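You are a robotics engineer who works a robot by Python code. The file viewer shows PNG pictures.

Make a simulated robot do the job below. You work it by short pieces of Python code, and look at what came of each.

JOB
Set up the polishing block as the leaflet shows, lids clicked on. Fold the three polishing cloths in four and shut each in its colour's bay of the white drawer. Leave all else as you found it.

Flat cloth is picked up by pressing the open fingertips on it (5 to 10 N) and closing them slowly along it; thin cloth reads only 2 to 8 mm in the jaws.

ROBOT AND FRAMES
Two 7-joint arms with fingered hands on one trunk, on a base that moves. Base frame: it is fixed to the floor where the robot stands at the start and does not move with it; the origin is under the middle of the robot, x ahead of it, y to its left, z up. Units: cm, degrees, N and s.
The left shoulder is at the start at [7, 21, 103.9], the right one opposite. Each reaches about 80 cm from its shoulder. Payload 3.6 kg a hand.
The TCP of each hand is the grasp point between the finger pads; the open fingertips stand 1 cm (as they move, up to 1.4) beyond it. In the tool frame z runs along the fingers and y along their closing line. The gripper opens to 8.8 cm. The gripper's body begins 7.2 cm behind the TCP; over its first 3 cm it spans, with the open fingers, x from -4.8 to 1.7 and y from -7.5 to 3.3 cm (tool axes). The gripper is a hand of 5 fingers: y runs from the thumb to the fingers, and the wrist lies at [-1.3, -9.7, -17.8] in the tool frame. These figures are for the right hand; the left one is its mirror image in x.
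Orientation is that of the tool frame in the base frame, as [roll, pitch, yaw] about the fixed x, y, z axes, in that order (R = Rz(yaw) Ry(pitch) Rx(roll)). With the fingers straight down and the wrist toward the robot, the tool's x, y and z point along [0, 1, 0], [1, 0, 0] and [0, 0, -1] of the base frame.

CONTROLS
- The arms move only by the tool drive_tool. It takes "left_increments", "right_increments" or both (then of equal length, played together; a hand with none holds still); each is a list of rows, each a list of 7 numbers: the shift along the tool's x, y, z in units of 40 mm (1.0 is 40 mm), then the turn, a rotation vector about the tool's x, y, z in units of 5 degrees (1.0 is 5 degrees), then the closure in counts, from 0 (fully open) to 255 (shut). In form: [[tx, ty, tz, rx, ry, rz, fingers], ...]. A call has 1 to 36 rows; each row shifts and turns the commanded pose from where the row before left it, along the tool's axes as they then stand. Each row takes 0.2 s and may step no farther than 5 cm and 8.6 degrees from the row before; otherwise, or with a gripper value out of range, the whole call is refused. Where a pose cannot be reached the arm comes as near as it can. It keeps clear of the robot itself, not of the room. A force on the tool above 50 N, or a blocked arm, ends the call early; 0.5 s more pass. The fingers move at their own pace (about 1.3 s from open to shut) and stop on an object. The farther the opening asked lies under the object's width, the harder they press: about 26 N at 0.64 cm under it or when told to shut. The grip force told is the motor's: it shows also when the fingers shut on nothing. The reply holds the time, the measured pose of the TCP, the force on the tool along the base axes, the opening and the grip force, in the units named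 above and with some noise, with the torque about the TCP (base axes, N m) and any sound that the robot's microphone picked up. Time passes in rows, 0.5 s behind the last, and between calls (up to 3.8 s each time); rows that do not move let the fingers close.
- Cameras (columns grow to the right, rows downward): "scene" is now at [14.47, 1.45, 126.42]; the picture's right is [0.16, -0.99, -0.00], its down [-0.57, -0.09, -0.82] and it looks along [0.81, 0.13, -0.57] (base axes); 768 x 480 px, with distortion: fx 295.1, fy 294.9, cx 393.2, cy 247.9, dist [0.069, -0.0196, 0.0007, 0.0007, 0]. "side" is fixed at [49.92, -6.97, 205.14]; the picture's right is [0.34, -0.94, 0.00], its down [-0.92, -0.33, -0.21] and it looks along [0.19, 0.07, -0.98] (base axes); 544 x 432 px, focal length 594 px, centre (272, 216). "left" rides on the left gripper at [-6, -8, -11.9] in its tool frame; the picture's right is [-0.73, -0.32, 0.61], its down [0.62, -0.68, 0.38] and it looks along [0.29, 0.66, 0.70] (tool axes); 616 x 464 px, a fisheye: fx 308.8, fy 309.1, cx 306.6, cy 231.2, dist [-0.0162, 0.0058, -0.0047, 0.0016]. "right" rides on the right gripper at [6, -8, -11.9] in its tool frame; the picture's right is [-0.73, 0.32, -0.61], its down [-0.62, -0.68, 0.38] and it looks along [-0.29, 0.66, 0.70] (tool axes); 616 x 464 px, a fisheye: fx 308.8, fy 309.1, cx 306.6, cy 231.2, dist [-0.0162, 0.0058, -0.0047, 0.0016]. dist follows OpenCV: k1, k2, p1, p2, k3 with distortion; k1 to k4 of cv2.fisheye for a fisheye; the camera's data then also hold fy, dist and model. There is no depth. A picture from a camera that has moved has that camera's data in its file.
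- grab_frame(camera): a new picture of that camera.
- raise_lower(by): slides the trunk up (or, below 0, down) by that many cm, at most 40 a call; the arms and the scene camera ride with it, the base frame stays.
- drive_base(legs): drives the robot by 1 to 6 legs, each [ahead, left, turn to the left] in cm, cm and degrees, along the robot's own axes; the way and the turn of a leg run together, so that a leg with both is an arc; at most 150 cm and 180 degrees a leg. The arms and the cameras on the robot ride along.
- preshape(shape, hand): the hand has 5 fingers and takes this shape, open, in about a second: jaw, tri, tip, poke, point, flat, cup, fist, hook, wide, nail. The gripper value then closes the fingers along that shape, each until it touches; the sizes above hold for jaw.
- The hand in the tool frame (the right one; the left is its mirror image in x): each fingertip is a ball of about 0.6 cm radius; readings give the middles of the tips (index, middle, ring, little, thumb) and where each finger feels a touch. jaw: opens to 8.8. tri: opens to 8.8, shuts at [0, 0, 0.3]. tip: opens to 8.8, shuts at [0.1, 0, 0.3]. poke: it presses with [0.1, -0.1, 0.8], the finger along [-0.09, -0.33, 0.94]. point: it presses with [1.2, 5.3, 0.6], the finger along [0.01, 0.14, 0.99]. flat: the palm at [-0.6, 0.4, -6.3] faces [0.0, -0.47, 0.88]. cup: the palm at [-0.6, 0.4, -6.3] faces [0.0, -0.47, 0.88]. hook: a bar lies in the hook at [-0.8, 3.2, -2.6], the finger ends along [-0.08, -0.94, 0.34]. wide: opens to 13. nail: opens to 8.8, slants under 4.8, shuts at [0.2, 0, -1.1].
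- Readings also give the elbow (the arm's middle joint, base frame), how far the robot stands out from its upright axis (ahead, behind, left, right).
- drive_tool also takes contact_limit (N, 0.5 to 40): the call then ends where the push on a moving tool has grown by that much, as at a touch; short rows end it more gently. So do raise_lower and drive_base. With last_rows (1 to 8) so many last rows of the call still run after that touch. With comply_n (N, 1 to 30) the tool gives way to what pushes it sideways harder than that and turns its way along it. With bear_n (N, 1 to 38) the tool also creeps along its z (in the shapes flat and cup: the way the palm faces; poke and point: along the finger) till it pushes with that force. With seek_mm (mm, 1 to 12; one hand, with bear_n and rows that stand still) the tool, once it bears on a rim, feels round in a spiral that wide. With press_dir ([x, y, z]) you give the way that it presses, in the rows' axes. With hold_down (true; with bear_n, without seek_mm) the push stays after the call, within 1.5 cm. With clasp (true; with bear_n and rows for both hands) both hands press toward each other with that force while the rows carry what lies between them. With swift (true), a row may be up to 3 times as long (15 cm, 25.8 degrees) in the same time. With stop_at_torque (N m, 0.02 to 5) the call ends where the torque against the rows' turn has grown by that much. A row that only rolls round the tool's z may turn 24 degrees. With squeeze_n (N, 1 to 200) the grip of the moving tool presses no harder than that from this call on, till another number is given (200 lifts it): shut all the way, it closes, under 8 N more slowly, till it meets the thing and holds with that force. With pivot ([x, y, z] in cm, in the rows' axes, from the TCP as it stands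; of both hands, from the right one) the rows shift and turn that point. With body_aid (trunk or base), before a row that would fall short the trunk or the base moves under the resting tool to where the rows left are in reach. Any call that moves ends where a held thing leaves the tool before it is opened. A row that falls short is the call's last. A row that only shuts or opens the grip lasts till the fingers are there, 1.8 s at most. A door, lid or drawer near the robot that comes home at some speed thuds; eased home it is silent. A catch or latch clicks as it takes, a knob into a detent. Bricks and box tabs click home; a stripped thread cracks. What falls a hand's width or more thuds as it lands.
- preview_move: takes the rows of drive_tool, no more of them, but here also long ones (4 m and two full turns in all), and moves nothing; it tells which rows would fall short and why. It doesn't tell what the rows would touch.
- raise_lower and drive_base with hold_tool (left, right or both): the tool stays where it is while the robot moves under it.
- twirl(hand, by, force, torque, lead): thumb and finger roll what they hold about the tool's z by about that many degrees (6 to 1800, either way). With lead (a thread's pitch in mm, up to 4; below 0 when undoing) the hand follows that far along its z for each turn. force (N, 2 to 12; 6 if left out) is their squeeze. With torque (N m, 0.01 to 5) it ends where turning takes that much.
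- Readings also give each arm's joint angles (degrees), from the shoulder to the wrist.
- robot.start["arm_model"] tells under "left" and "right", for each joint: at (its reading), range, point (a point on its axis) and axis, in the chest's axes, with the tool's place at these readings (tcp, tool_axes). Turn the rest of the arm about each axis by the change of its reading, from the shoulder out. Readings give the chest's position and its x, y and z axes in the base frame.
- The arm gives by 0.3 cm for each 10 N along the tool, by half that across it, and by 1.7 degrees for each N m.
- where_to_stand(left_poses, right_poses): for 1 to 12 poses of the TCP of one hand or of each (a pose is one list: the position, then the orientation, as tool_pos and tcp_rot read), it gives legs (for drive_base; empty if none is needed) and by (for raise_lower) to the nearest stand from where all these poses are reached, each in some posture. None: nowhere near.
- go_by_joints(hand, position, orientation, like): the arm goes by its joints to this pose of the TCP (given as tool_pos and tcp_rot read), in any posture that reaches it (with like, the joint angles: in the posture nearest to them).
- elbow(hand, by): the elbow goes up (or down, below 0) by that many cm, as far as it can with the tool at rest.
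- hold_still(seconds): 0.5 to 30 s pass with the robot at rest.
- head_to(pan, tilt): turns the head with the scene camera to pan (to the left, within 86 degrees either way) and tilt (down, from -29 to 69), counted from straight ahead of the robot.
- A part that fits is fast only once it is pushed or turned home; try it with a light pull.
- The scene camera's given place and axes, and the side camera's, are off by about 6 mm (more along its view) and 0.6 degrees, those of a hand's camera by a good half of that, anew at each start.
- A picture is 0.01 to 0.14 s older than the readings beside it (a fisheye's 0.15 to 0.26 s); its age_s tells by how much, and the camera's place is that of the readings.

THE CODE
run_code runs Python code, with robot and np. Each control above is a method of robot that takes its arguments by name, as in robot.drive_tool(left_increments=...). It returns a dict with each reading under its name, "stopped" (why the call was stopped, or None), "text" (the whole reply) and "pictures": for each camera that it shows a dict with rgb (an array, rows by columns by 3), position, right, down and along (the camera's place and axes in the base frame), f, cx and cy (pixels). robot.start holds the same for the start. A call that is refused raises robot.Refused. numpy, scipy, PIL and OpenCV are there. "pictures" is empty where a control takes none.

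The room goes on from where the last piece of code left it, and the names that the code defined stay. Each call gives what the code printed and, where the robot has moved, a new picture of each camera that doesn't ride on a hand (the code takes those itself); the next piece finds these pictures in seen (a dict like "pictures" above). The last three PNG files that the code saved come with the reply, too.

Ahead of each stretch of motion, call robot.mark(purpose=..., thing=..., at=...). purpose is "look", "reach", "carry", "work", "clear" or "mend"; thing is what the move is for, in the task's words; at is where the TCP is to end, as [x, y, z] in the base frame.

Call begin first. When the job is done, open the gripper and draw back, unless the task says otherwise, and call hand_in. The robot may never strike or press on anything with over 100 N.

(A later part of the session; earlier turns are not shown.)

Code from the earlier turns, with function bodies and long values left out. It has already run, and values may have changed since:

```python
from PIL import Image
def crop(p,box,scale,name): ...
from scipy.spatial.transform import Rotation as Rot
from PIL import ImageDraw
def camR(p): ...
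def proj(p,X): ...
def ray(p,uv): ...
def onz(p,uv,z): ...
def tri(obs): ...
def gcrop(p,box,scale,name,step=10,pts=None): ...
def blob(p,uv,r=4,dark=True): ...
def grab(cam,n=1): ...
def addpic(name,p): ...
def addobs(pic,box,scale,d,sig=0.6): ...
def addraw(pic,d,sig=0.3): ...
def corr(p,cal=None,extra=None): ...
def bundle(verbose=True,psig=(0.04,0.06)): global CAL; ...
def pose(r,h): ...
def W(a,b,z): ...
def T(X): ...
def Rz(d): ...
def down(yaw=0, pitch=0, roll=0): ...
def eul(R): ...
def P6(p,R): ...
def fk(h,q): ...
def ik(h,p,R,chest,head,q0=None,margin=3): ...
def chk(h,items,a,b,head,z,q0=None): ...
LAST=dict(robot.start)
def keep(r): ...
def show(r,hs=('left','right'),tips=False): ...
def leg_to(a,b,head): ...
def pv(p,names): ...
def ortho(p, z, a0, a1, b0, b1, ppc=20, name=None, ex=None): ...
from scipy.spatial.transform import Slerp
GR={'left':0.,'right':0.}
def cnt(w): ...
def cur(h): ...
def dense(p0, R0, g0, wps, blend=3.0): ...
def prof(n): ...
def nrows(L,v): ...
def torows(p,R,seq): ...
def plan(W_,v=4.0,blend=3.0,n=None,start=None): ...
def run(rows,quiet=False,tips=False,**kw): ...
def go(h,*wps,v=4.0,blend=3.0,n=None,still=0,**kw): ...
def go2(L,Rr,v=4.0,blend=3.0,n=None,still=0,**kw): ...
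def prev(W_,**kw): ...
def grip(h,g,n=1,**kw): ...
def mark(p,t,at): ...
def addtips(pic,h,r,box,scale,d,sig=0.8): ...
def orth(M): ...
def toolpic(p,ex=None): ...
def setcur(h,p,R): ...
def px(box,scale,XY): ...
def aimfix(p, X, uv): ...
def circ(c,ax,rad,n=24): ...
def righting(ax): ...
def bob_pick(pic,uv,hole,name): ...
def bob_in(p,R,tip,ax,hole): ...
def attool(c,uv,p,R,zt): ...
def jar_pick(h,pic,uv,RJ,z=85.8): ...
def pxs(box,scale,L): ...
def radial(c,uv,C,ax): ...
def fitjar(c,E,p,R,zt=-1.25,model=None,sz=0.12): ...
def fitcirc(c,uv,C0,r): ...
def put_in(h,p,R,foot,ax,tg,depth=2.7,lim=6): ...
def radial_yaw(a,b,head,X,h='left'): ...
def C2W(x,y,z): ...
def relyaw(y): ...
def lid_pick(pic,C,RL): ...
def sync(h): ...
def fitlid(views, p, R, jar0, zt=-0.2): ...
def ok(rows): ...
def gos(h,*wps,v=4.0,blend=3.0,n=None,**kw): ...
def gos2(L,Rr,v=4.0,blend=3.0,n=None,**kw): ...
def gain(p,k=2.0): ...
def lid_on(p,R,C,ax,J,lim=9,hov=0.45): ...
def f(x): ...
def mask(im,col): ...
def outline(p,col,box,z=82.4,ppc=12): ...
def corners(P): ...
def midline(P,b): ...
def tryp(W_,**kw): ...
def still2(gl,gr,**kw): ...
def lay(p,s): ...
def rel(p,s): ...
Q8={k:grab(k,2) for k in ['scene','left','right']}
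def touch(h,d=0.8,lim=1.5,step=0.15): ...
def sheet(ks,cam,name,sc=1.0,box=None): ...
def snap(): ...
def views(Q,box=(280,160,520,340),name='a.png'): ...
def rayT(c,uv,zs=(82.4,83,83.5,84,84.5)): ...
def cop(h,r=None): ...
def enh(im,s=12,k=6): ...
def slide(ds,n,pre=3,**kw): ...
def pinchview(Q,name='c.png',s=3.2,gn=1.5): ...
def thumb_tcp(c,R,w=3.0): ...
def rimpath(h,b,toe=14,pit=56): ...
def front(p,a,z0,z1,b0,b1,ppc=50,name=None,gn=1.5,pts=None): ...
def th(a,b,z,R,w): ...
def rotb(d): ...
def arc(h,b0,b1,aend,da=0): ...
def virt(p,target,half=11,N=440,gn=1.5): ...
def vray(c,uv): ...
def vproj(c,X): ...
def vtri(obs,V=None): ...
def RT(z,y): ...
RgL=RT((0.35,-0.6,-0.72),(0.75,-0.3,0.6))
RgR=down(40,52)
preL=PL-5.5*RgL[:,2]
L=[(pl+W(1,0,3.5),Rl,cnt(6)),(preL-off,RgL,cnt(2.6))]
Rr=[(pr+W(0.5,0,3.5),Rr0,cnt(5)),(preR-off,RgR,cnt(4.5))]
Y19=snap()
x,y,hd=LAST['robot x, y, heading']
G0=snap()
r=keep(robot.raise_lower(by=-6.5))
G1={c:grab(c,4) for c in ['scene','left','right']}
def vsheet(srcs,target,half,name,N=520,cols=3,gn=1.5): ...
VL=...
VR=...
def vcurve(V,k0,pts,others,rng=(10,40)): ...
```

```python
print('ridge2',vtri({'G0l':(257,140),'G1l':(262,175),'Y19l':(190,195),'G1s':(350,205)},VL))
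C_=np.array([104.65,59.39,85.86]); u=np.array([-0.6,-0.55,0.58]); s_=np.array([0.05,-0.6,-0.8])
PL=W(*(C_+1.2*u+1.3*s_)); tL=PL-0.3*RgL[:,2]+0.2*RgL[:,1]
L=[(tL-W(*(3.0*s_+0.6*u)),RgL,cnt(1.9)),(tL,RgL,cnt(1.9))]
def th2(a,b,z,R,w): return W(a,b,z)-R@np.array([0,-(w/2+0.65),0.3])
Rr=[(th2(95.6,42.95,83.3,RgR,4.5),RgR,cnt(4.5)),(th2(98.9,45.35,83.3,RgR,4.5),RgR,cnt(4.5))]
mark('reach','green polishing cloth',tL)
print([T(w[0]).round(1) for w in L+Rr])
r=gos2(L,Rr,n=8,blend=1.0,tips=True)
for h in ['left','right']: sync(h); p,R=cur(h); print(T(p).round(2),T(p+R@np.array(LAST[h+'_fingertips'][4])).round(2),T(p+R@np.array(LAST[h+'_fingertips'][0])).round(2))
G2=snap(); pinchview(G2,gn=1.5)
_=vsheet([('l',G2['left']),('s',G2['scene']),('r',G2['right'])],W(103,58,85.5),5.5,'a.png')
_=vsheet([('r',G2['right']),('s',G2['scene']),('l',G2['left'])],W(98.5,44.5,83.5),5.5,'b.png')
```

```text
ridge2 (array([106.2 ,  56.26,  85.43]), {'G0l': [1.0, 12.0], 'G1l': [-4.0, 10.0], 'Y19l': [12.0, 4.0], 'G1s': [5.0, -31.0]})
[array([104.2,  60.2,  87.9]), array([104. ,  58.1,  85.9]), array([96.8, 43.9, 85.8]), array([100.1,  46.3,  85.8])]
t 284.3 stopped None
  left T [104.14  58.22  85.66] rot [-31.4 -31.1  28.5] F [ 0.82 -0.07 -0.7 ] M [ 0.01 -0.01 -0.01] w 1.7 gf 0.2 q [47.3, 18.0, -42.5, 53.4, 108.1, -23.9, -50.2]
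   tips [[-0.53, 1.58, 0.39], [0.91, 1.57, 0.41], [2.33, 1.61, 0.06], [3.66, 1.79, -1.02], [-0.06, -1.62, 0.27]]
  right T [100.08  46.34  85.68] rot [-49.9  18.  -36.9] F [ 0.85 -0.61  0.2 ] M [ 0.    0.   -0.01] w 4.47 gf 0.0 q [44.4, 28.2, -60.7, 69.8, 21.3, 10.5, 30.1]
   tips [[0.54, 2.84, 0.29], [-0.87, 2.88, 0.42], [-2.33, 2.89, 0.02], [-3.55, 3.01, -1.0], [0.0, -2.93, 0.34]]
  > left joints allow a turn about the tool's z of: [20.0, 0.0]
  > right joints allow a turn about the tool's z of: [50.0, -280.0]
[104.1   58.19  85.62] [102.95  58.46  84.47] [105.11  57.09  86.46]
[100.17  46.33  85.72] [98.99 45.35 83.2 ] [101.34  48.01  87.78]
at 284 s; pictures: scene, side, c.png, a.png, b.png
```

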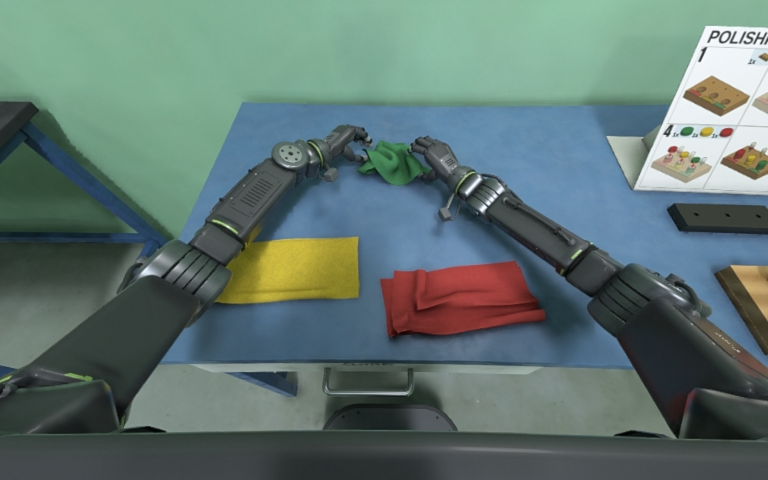

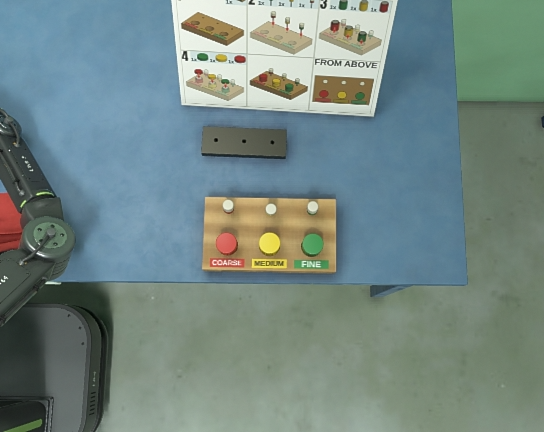

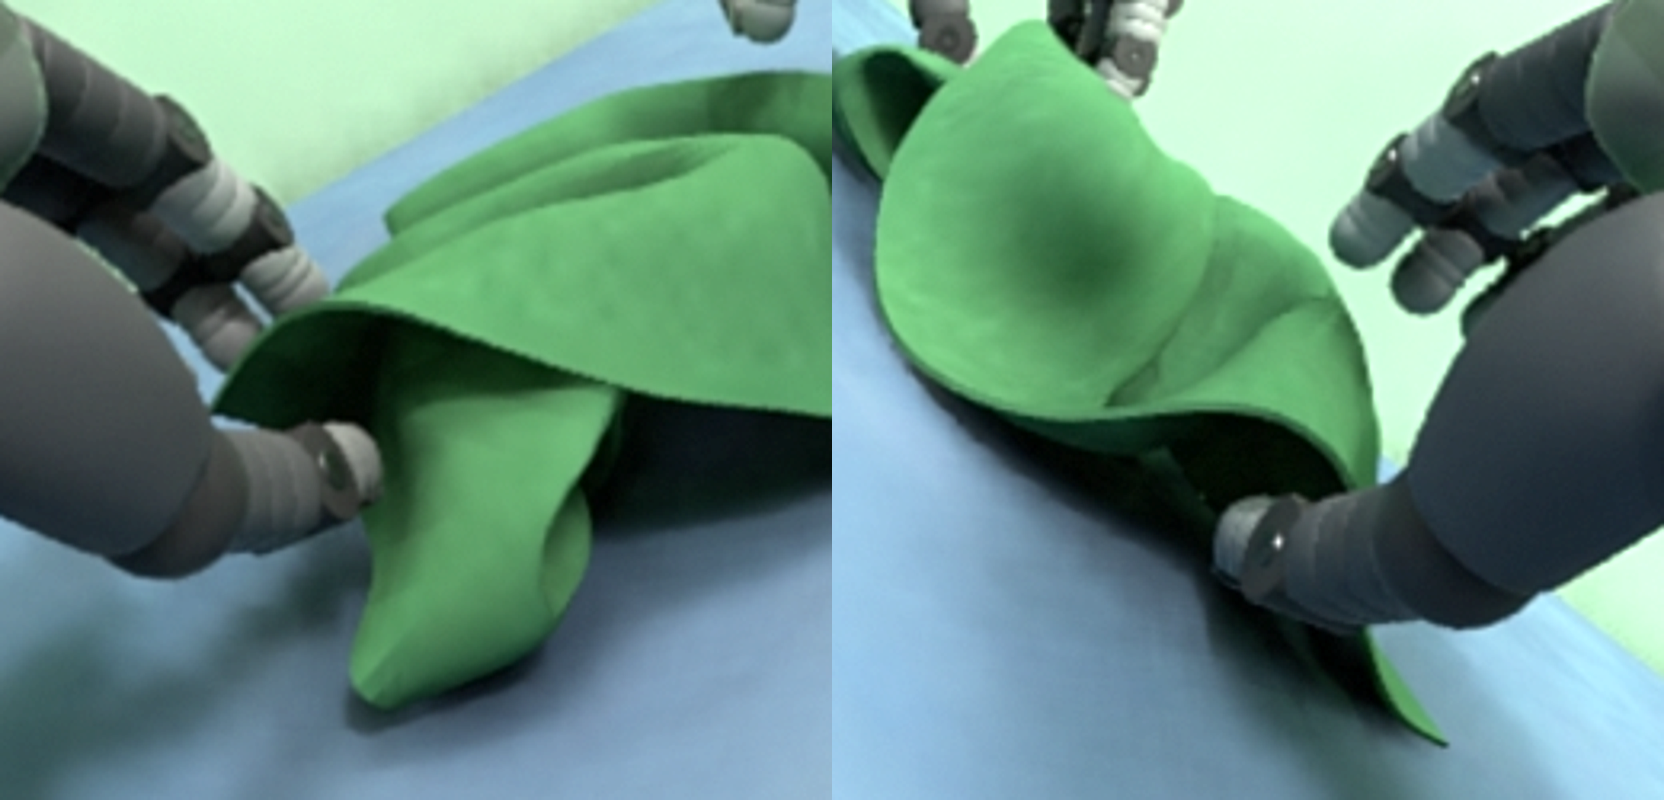

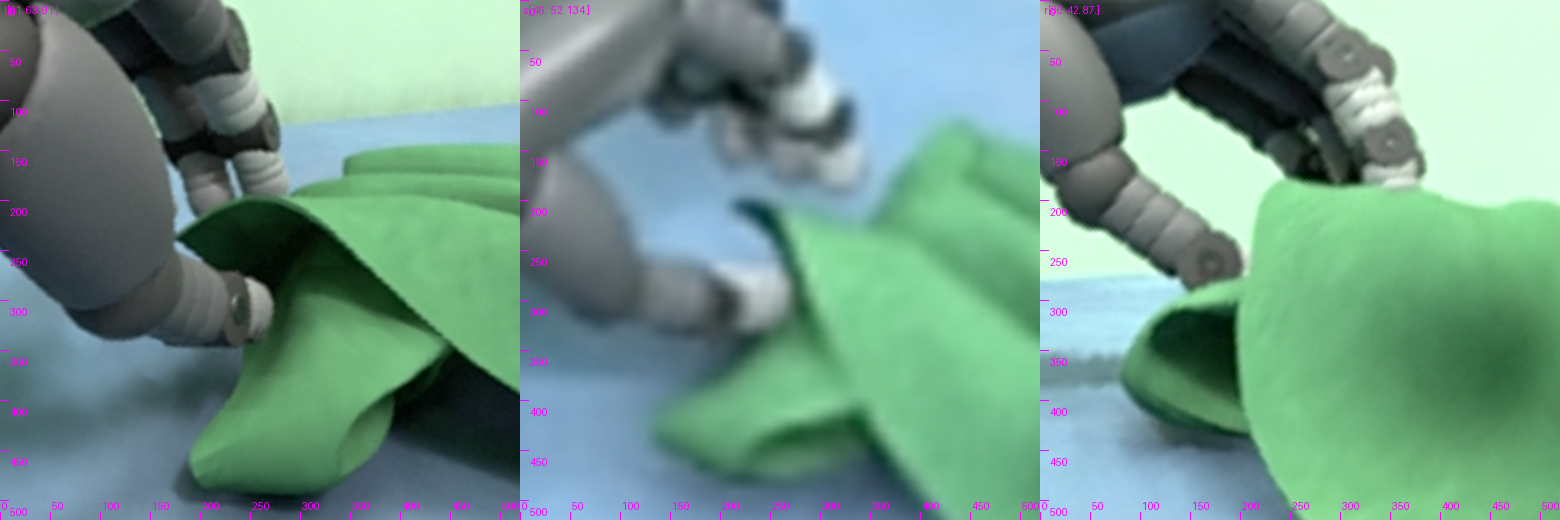

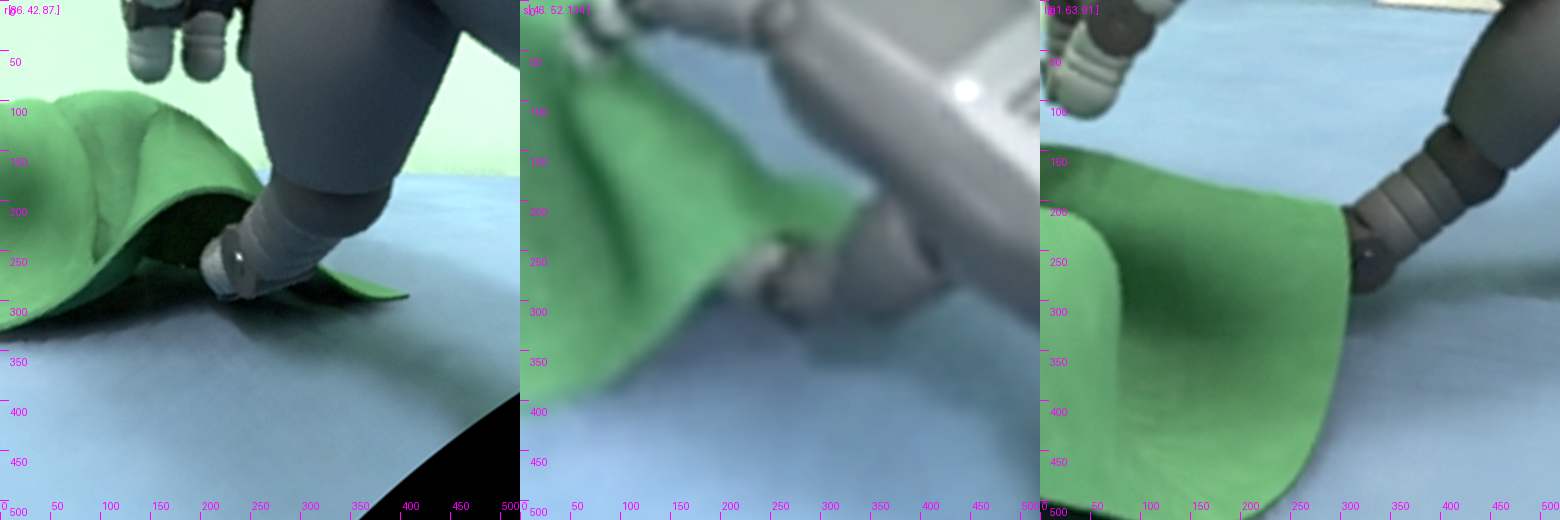

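```python
mark('work','green polishing cloth',cur('left')[0])
rows={}; n=5
for h,d in (('left',0.3*cur('left')[1][:,2]-0.25*cur('left')[1][:,0]+0.15*cur('left')[1][:,1]),('right',W(0.48+0.15,-0.64+0.12,-0.2))):
    p,R=cur(h); g0=GR[h]
    seq=[(p+d*min(1,(i+1)/(2 if h=='left' else 4)),R,g0+(255-g0)*(i+1)/n) for i in range(n)]+[(p+d,R,255)]
    rows[h]=torows(p,R,seq)
r=run(rows,tips=True)
G3=snap(); pinchview(G3,gn=1.5); views(G3,(320,110,480,220))
```

```text
t 286.5 stopped None
  left T [104.16  57.66  85.68] rot [-31.5 -30.9  28.5] F [-0.19  0.07  0.4 ] M [ 0.01 -0.03  0.03] w 0.18 gf 25.8 q [47.5, 17.3, -42.5, 52.8, 107.9, -23.7, -50.3]
   tips [[-0.62, 0.64, 0.33], [0.91, 0.48, 0.21], [2.21, 0.23, -0.05], [3.63, 0.3, -1.03], [-0.12, 0.11, -0.09]]
  right T [100.79  45.8   85.46] rot [-49.9  18.  -36.9] F [ 1.78  0.55 -0.2 ] M [-0.03 -0.03 -0.02] w 0.0 gf 9.8 q [45.9, 28.1, -62.3, 67.2, 21.4, 12.4, 31.4]
   tips [[0.57, 0.36, 0.42], [-0.87, 0.11, 0.51], [-2.42, -0.09, -0.03], [-3.54, 0.01, -1.02], [0.0, -0.79, 0.42]]
  > left_mean force: [-0.17, -0.04, 0.03]
  > right_mean force: [0.03, 0.17, 0.25]
  > left joints allow a turn about the tool's z of: [20.0, 0.0]
  > right joints allow a turn about the tool's z of: [50.0, -270.0]
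at 287 s; pictures: scene, side, c.png, a.png
```

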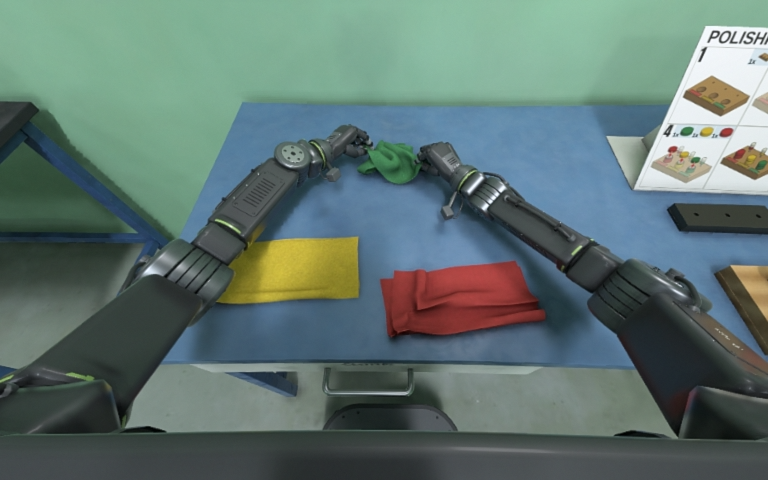

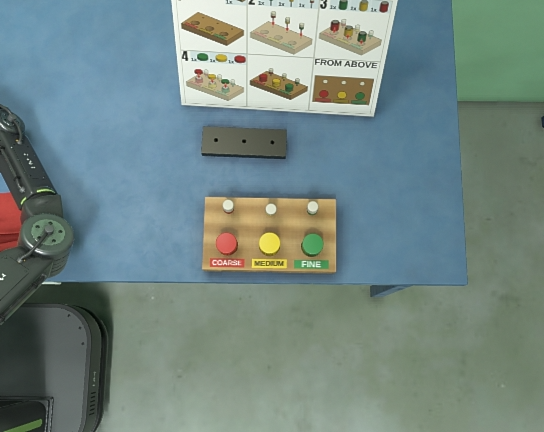

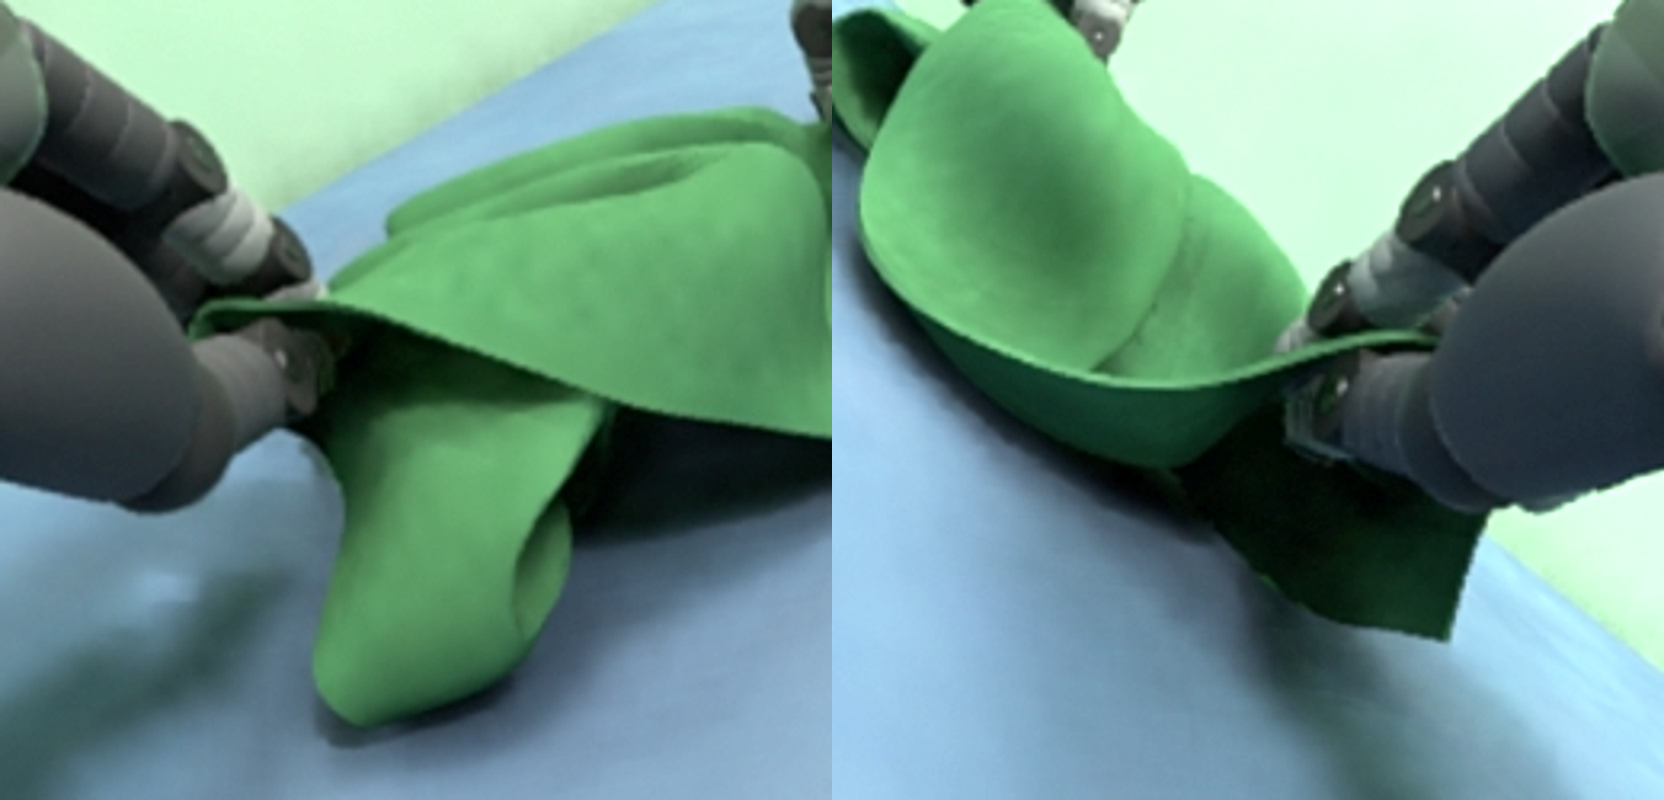

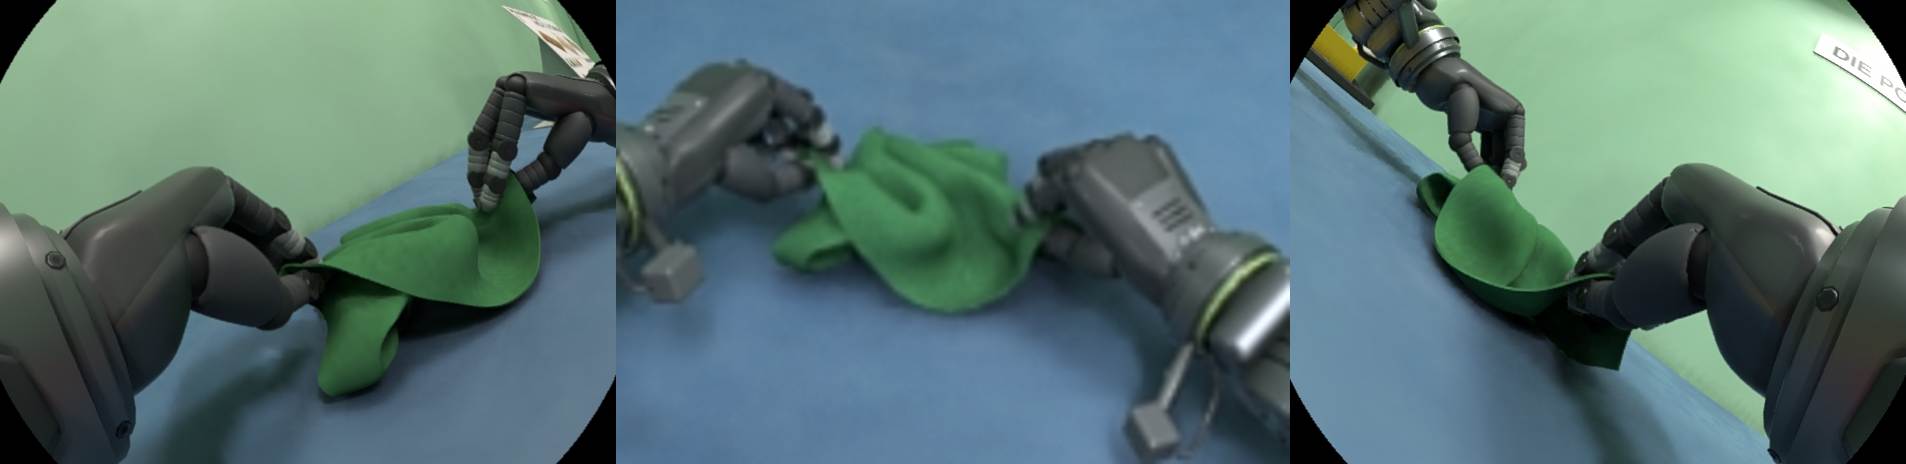

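```python
q0={h:np.array(LAST[h+'_joint angles']) for h in ['left','right']}
for cz in (115.2,122):
    print('L',chk('left',[('hang',W(96.5,61.5,111),down(-8,25)),('near',W(83,61.5,95),down(-8,35)),('end',W(95,61.5,84),down(-3,-5))],32.7,52,0,cz,q0['left']))
    print('R',chk('right',[('hang',W(96.5,41.5,111),down(8,25)),('near',W(83,41.5,95),down(8,35)),('end',W(95,41.5,84),down(3,-5))],32.7,52,0,cz,q0['right']))
pl,Rl=cur('left'); pr,Rr0=cur('right')
RhL=down(-8,28); RhR=down(8,28)
def mid(R0,R1,f): return Slerp([0,1],Rot.from_matrix([R0,R1]))(f).as_matrix()
L=[(W(101.5,60.3,93),mid(Rl,RhL,.55),255),(W(96.5,61.2,104),RhL,255)]
Rr=[(W(99.5,43.3,93),mid(Rr0,RhR,.55),255),(W(96.5,42.4,104),RhR,255)]
mark('carry','green polishing cloth',W(96.5,61.2,111))
print(tryp({'left':L,'right':Rr},v=2.5))
```

```text
L hang:e0.0 m3(j6) elz109 | near:e0.0 m11(j4) elz86 | end:e0.0 m3(j6) elz98
R hang:e0.0 m3(j6) elz109 | near:e0.0 m10(j4) elz87 | end:e0.0 m3(j6) elz97
L hang:e0.0 m3(j6) elz107 | near:e0.0 m18(j4) elz92 | end:e0.0 m10(j6) elz101
R hang:e0.0 m3(j6) elz107 | near:e0.0 m18(j4) elz92 | end:e0.0 m11(j6) elz101
every row is in reach
at 287 s; pictures: scene, side
```

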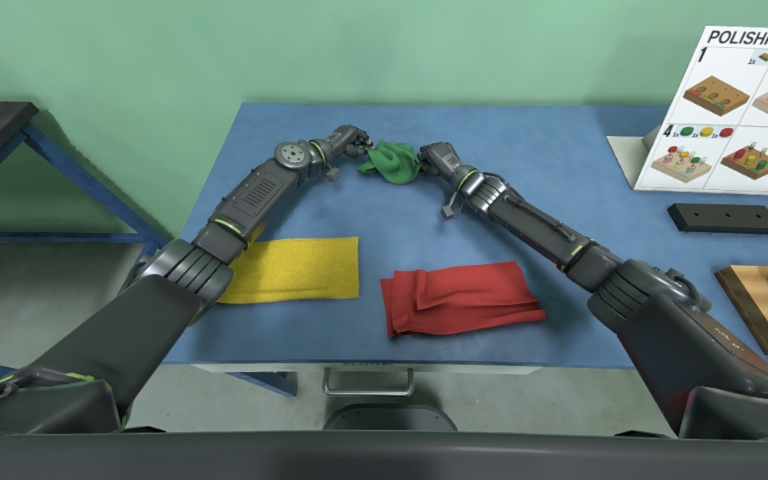

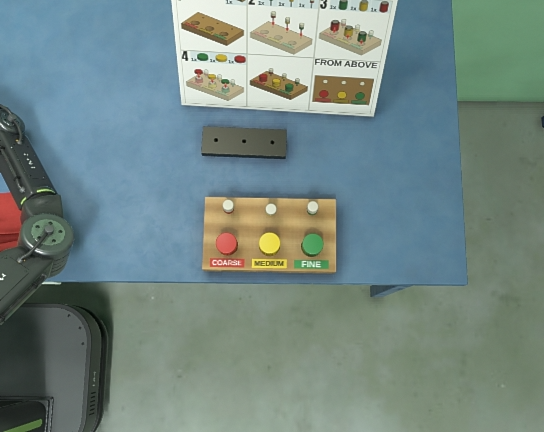

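```python
RhL=down(-8,36); RhR=down(8,36)
L=[(W(101.5,60.3,92),mid(Rl,RhL,.55),255),(W(96.5,61.2,101),RhL,255)]
Rr=[(W(99.5,43.3,92),mid(Rr0,RhR,.55),255),(W(96.5,42.4,101),RhR,255)]
r=gos2(L,Rr,v=2.8,tips=True)
G4=snap(); views(G4,(290,60,510,250),'b.png')
if not r['stopped']:
    r=keep(robot.raise_lower(by=10)); show(r,tips=True)
    G5=snap(); views(G5,(290,60,510,280)); pinchview(G5,gn=1.5)
```

```text
t 290.1 stopped None
  left T [ 96.24  61.35 101.03] rot [-36.   -2.8   7.7] F [-0.03  0.22 -0.1 ] M [ 0.03  0.01 -0.01] w 0.07 gf 26.1 q [39.4, 21.4, -33.8, 109.6, 3.1, -65.5, 35.8]
   tips [[-0.44, 0.82, 0.32], [0.86, 0.23, 0.07], [2.21, 0.23, -0.05], [3.62, 0.36, -1.04], [-0.12, 0.11, -0.09]]
  right T [ 96.45  42.53 101.04] rot [-36.    2.7  -8.1] F [ 0.48  0.47 -0.2 ] M [-0.01  0.03  0.  ] w 0.0 gf 26.2 q [38.9, 19.5, -32.3, 109.0, 2.8, -65.6, 33.3]
   tips [[0.54, 0.12, 0.24], [-0.92, -0.07, 0.3], [-2.42, -0.09, -0.03], [-3.53, -0.01, -0.9], [-0.29, -0.42, 0.25]]
  > left joints allow a turn about the tool's z of: [220.0, -40.0]
  > right joints allow a turn about the tool's z of: [40.0, -220.0]
t 292.6 stopped None
  left T [ 96.38  61.37 110.95] rot [-36.   -2.9   7.8] F [-0.16 -0.47 -0.1 ] M [0.02 0.02 0.01] w 0.07 gf 26.4 q [39.6, 21.8, -34.2, 109.5, 3.2, -65.4, 36.3]
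   tips [[-0.44, 0.82, 0.32], [0.86, 0.23, 0.07], [2.21, 0.23, -0.05], [3.62, 0.36, -1.04], [-0.12, 0.11, -0.09]]
  right T [ 96.47  42.56 110.92] rot [-36.    2.6  -8.1] F [-0.09  0.03 -0.6 ] M [ 0.01 -0.03 -0.01] w 0.0 gf 26.0 q [39.0, 19.7, -32.7, 108.9, 2.8, -65.5, 33.8]
   tips [[0.54, 0.12, 0.24], [-0.92, -0.07, 0.3], [-2.42, -0.09, -0.03], [-3.53, -0.01, -0.9], [-0.29, -0.42, 0.25]]
at 295 s; pictures: scene, side, b.png, a.png, c.png
```

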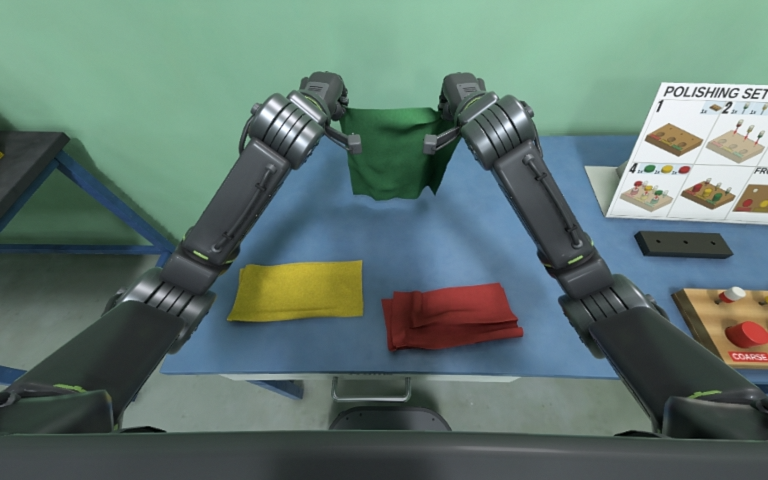

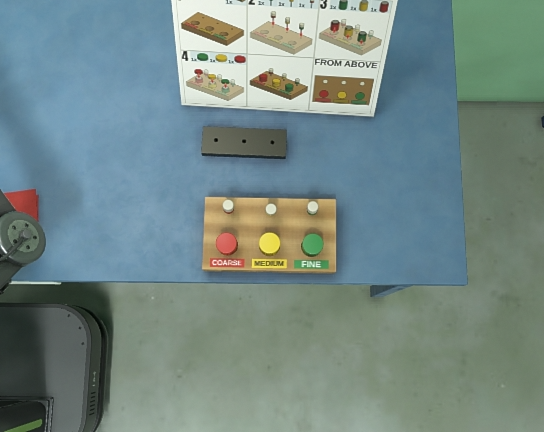

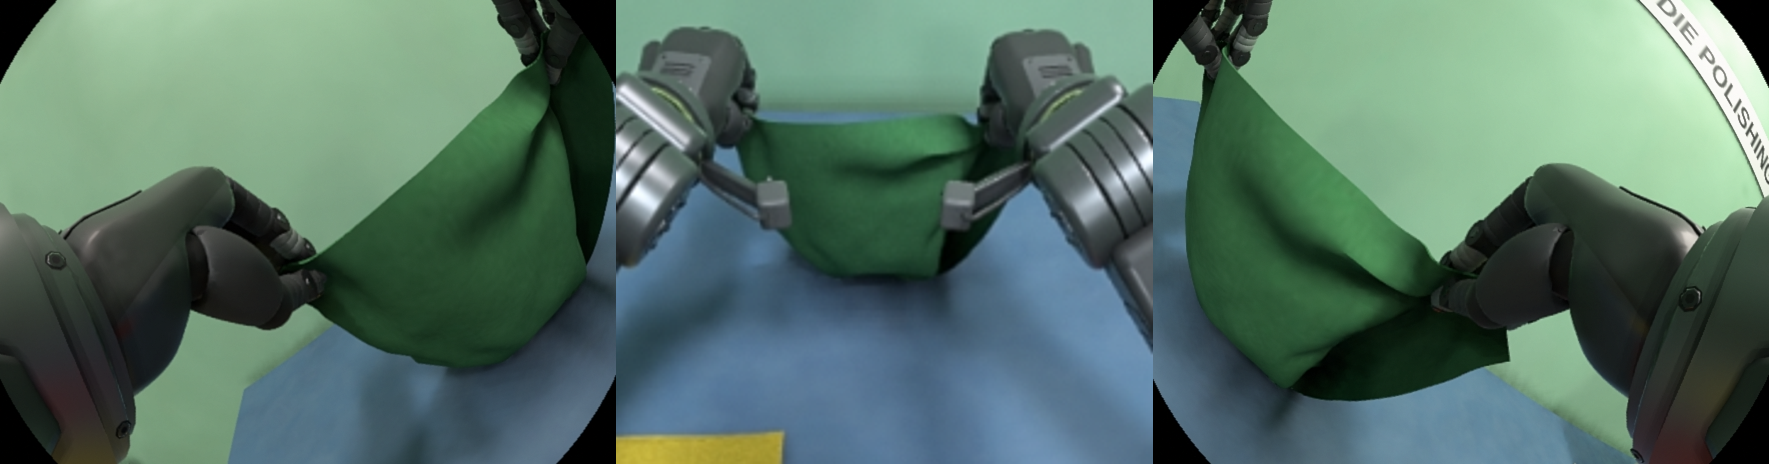

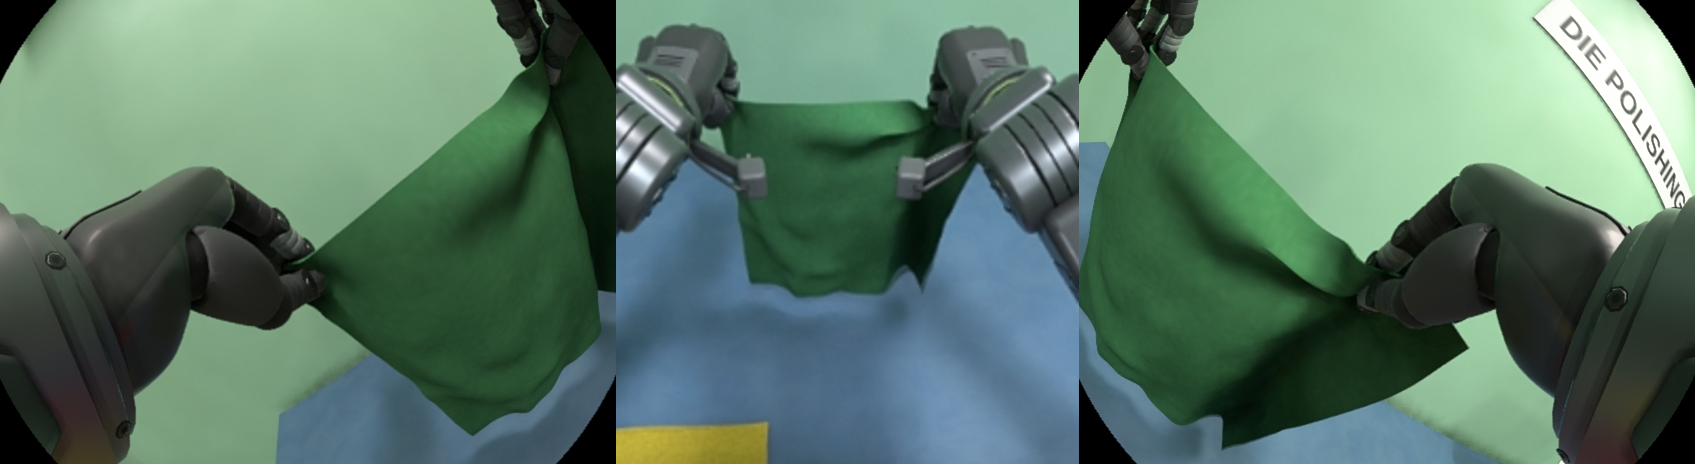

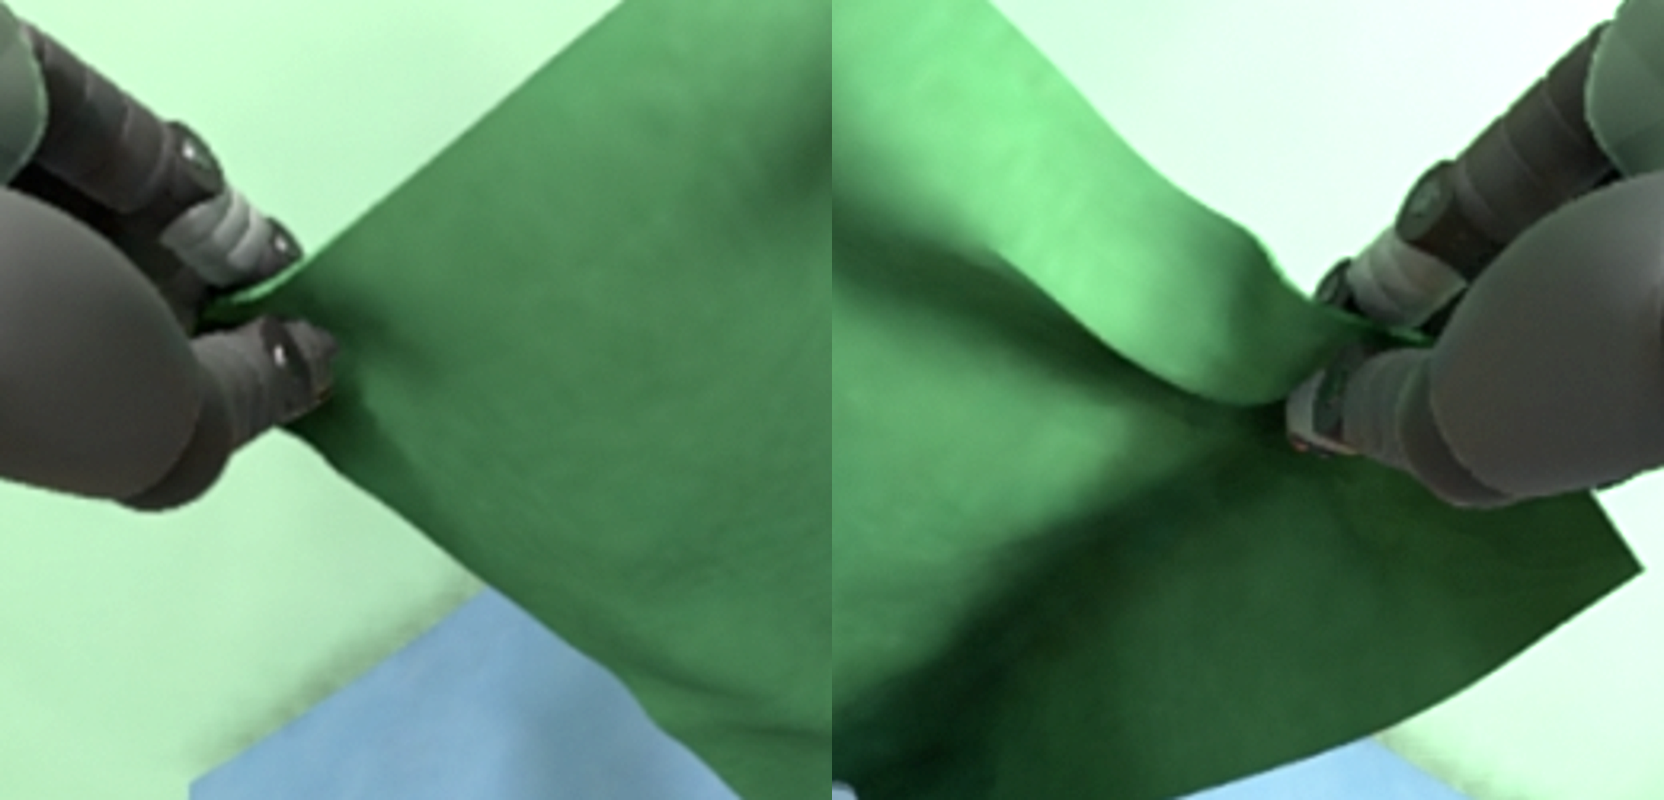

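```python
G5={c:grab(c,4) for c in ['scene','left','right']}
VH=vsheet([('l',G5['left']),('s',G5['scene']),('r',G5['right'])],W(96.5,50,97),19,'a.png',N=640,gn=2.0)
Image.fromarray(front(G5['scene'],96.5,80,116,30,70,ppc=22,gn=1.6)).save('b.png')
```

```text
at 295 s; pictures: a.png, b.png
```

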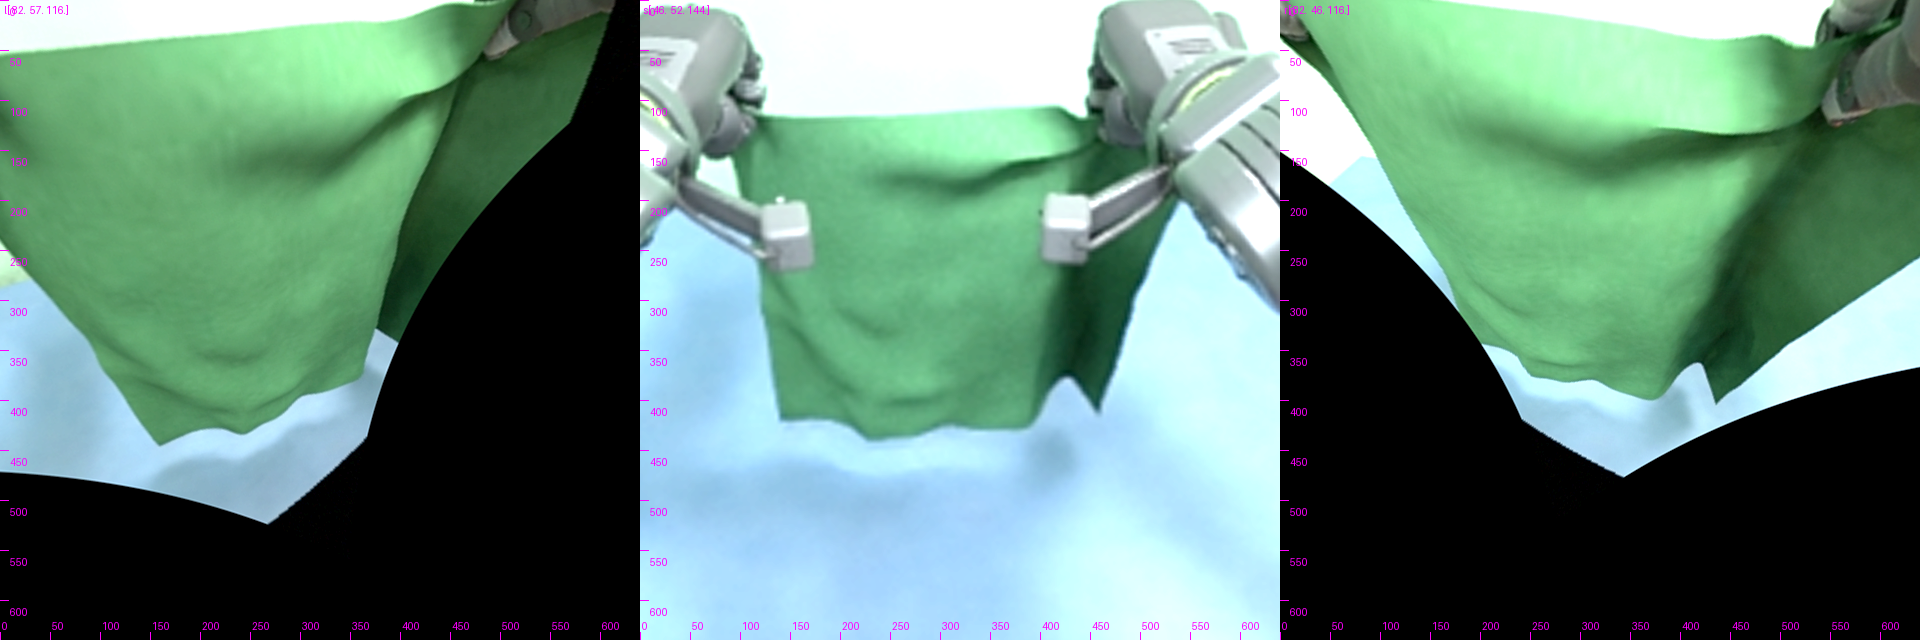

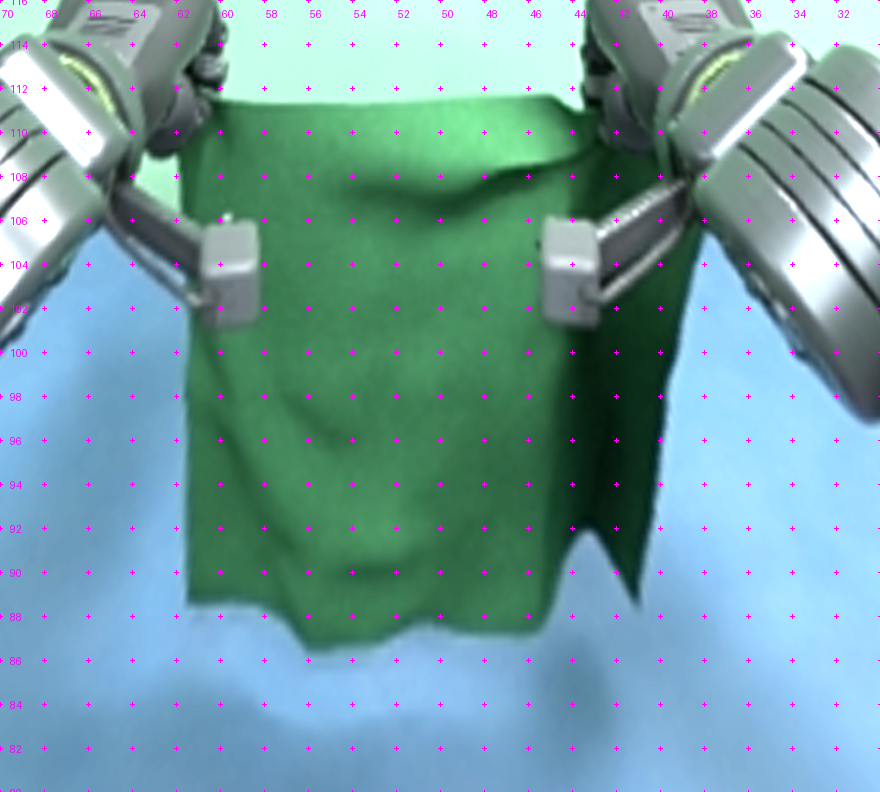

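```python
X,e=tri([(corr(G5['right']),(390,348)),(dict(VH['l'],model=None,dist=None,fy=VH['l']['f']),(570,123))]) if False else (None,None)
def vuv(V,k,p,uv):   # raw pixel -> virtual pixel
    c=corr(p); d=ray(c,uv)[0]; return vproj(V[k],V[k]['position']+d*30)
print('BL',vtri({'l':(159,445),'s':(141,421),'r':(203,343)},VH))
print('BR',vtri({'s':(460,413),'r':(436,404)},VH))
print('flute',vtri({'s':(428,376),'r':(418,362)},VH))
print('BM',vtri({'l':(362,376),'s':(390,428),'r':(375,400)},VH))
uv=vuv(VH,'r',G5['right'],(390,348)); d=vray(VH['r'],uv)
for t in (13,14,15,16,17,18): 
    X=VH['r']['position']+t*d; print(t,T(X).round(1),np.linalg.norm(X-cur('right')[0]).round(1),vproj(VH['s'],X).round(0),vproj(VH['l'],X).round(0))
```

```text
BL (array([100.12,  62.21,  84.59]), {'l': [1.0, -1.0], 's': [-1.0, -0.0], 'r': [0.0, 1.0]})
BR (array([98.55, 40.69, 86.22]), {'s': [-3.0, 0.0], 'r': [2.0, 0.0]})
flute (array([102.  ,  42.51,  86.36]), {'s': [-3.0, -0.0], 'r': [2.0, 1.0]})
BM (array([97.64, 45.46, 86.06]), {'l': [-0.0, 0.0], 's': [-3.0, -1.0], 'r': [2.0, 2.0]})
13 [ 92.7  38.9 112.9] 5.6 [553. 124.] [673. -32.]
14 [ 93.5  38.4 112.7] 5.5 [561. 119.] [658. -29.]
15 [ 94.2  37.8 112.5] 5.5 [569. 114.] [645. -26.]
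16 [ 95.   37.2 112.2] 5.7 [577. 110.] [633. -24.]
17 [ 95.8  36.6 112. ] 6.1 [584. 105.] [622. -22.]
18 [ 96.6  36.1 111.7] 6.5 [592. 101.] [612. -20.]
at 295 s; pictures: none, as the robot has not moved
```

```python
def pair(a,b,z,pit,sp=20.2,toe=8,da=0):
    return (W(a,b,z),down(-toe,pit),255),(W(a+da,b-sp,z-1.1),down(toe,pit),255)
PP=[pair(101.5,54.0,111.0,40),pair(100,53.8,106.5,36),pair(88,55.0,93.5,36),pair(78.5,60.0,90.8,42)]
L=[p[0] for p in PP]; Rr=[p[1] for p in PP]
print(tryp({'left':L,'right':Rr},v=2.4))
mark('work','green polishing cloth',L[-1][0])
r=gos2(L,Rr,v=2.4,blend=2.5,tips=True)
G6=snap(); views(G6,(290,120,510,300)); ortho(G6['scene'],82.5,72,112,26,68,18,'b.png')
```

```text
every row is in reach
t 300.6 stopped None
  left T [78.48 60.11 90.82] rot [-41.8  -3.    7.6] F [ 0.3  -1.27 -0.5 ] M [ 0.01 -0.    0.03] w 0.07 gf 25.9 q [-4.3, 28.1, -42.4, 119.6, -49.6, -44.3, 68.8]
   tips [[-0.44, 0.82, 0.32], [0.86, 0.23, 0.07], [2.21, 0.23, -0.05], [3.62, 0.36, -1.04], [-0.12, 0.11, -0.09]]
  right T [78.43 39.72 89.98] rot [-41.8   2.8  -7.6] F [0.21 1.52 0.8 ] M [-0.01  0.04 -0.01] w 0.0 gf 26.2 q [-18.8, 14.3, -19.7, 120.0, -35.0, -24.5, 41.8]
   tips [[0.54, 0.12, 0.24], [-0.92, -0.07, 0.3], [-2.42, -0.09, -0.03], [-3.53, -0.01, -0.9], [-0.14, -0.46, 0.22]]
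  > left joints allow a turn about the tool's z of: [130.0, -60.0]
  > right joints allow a turn about the tool's z of: [20.0, -250.0]
at 301 s; pictures: scene, side, a.png, b.png
```

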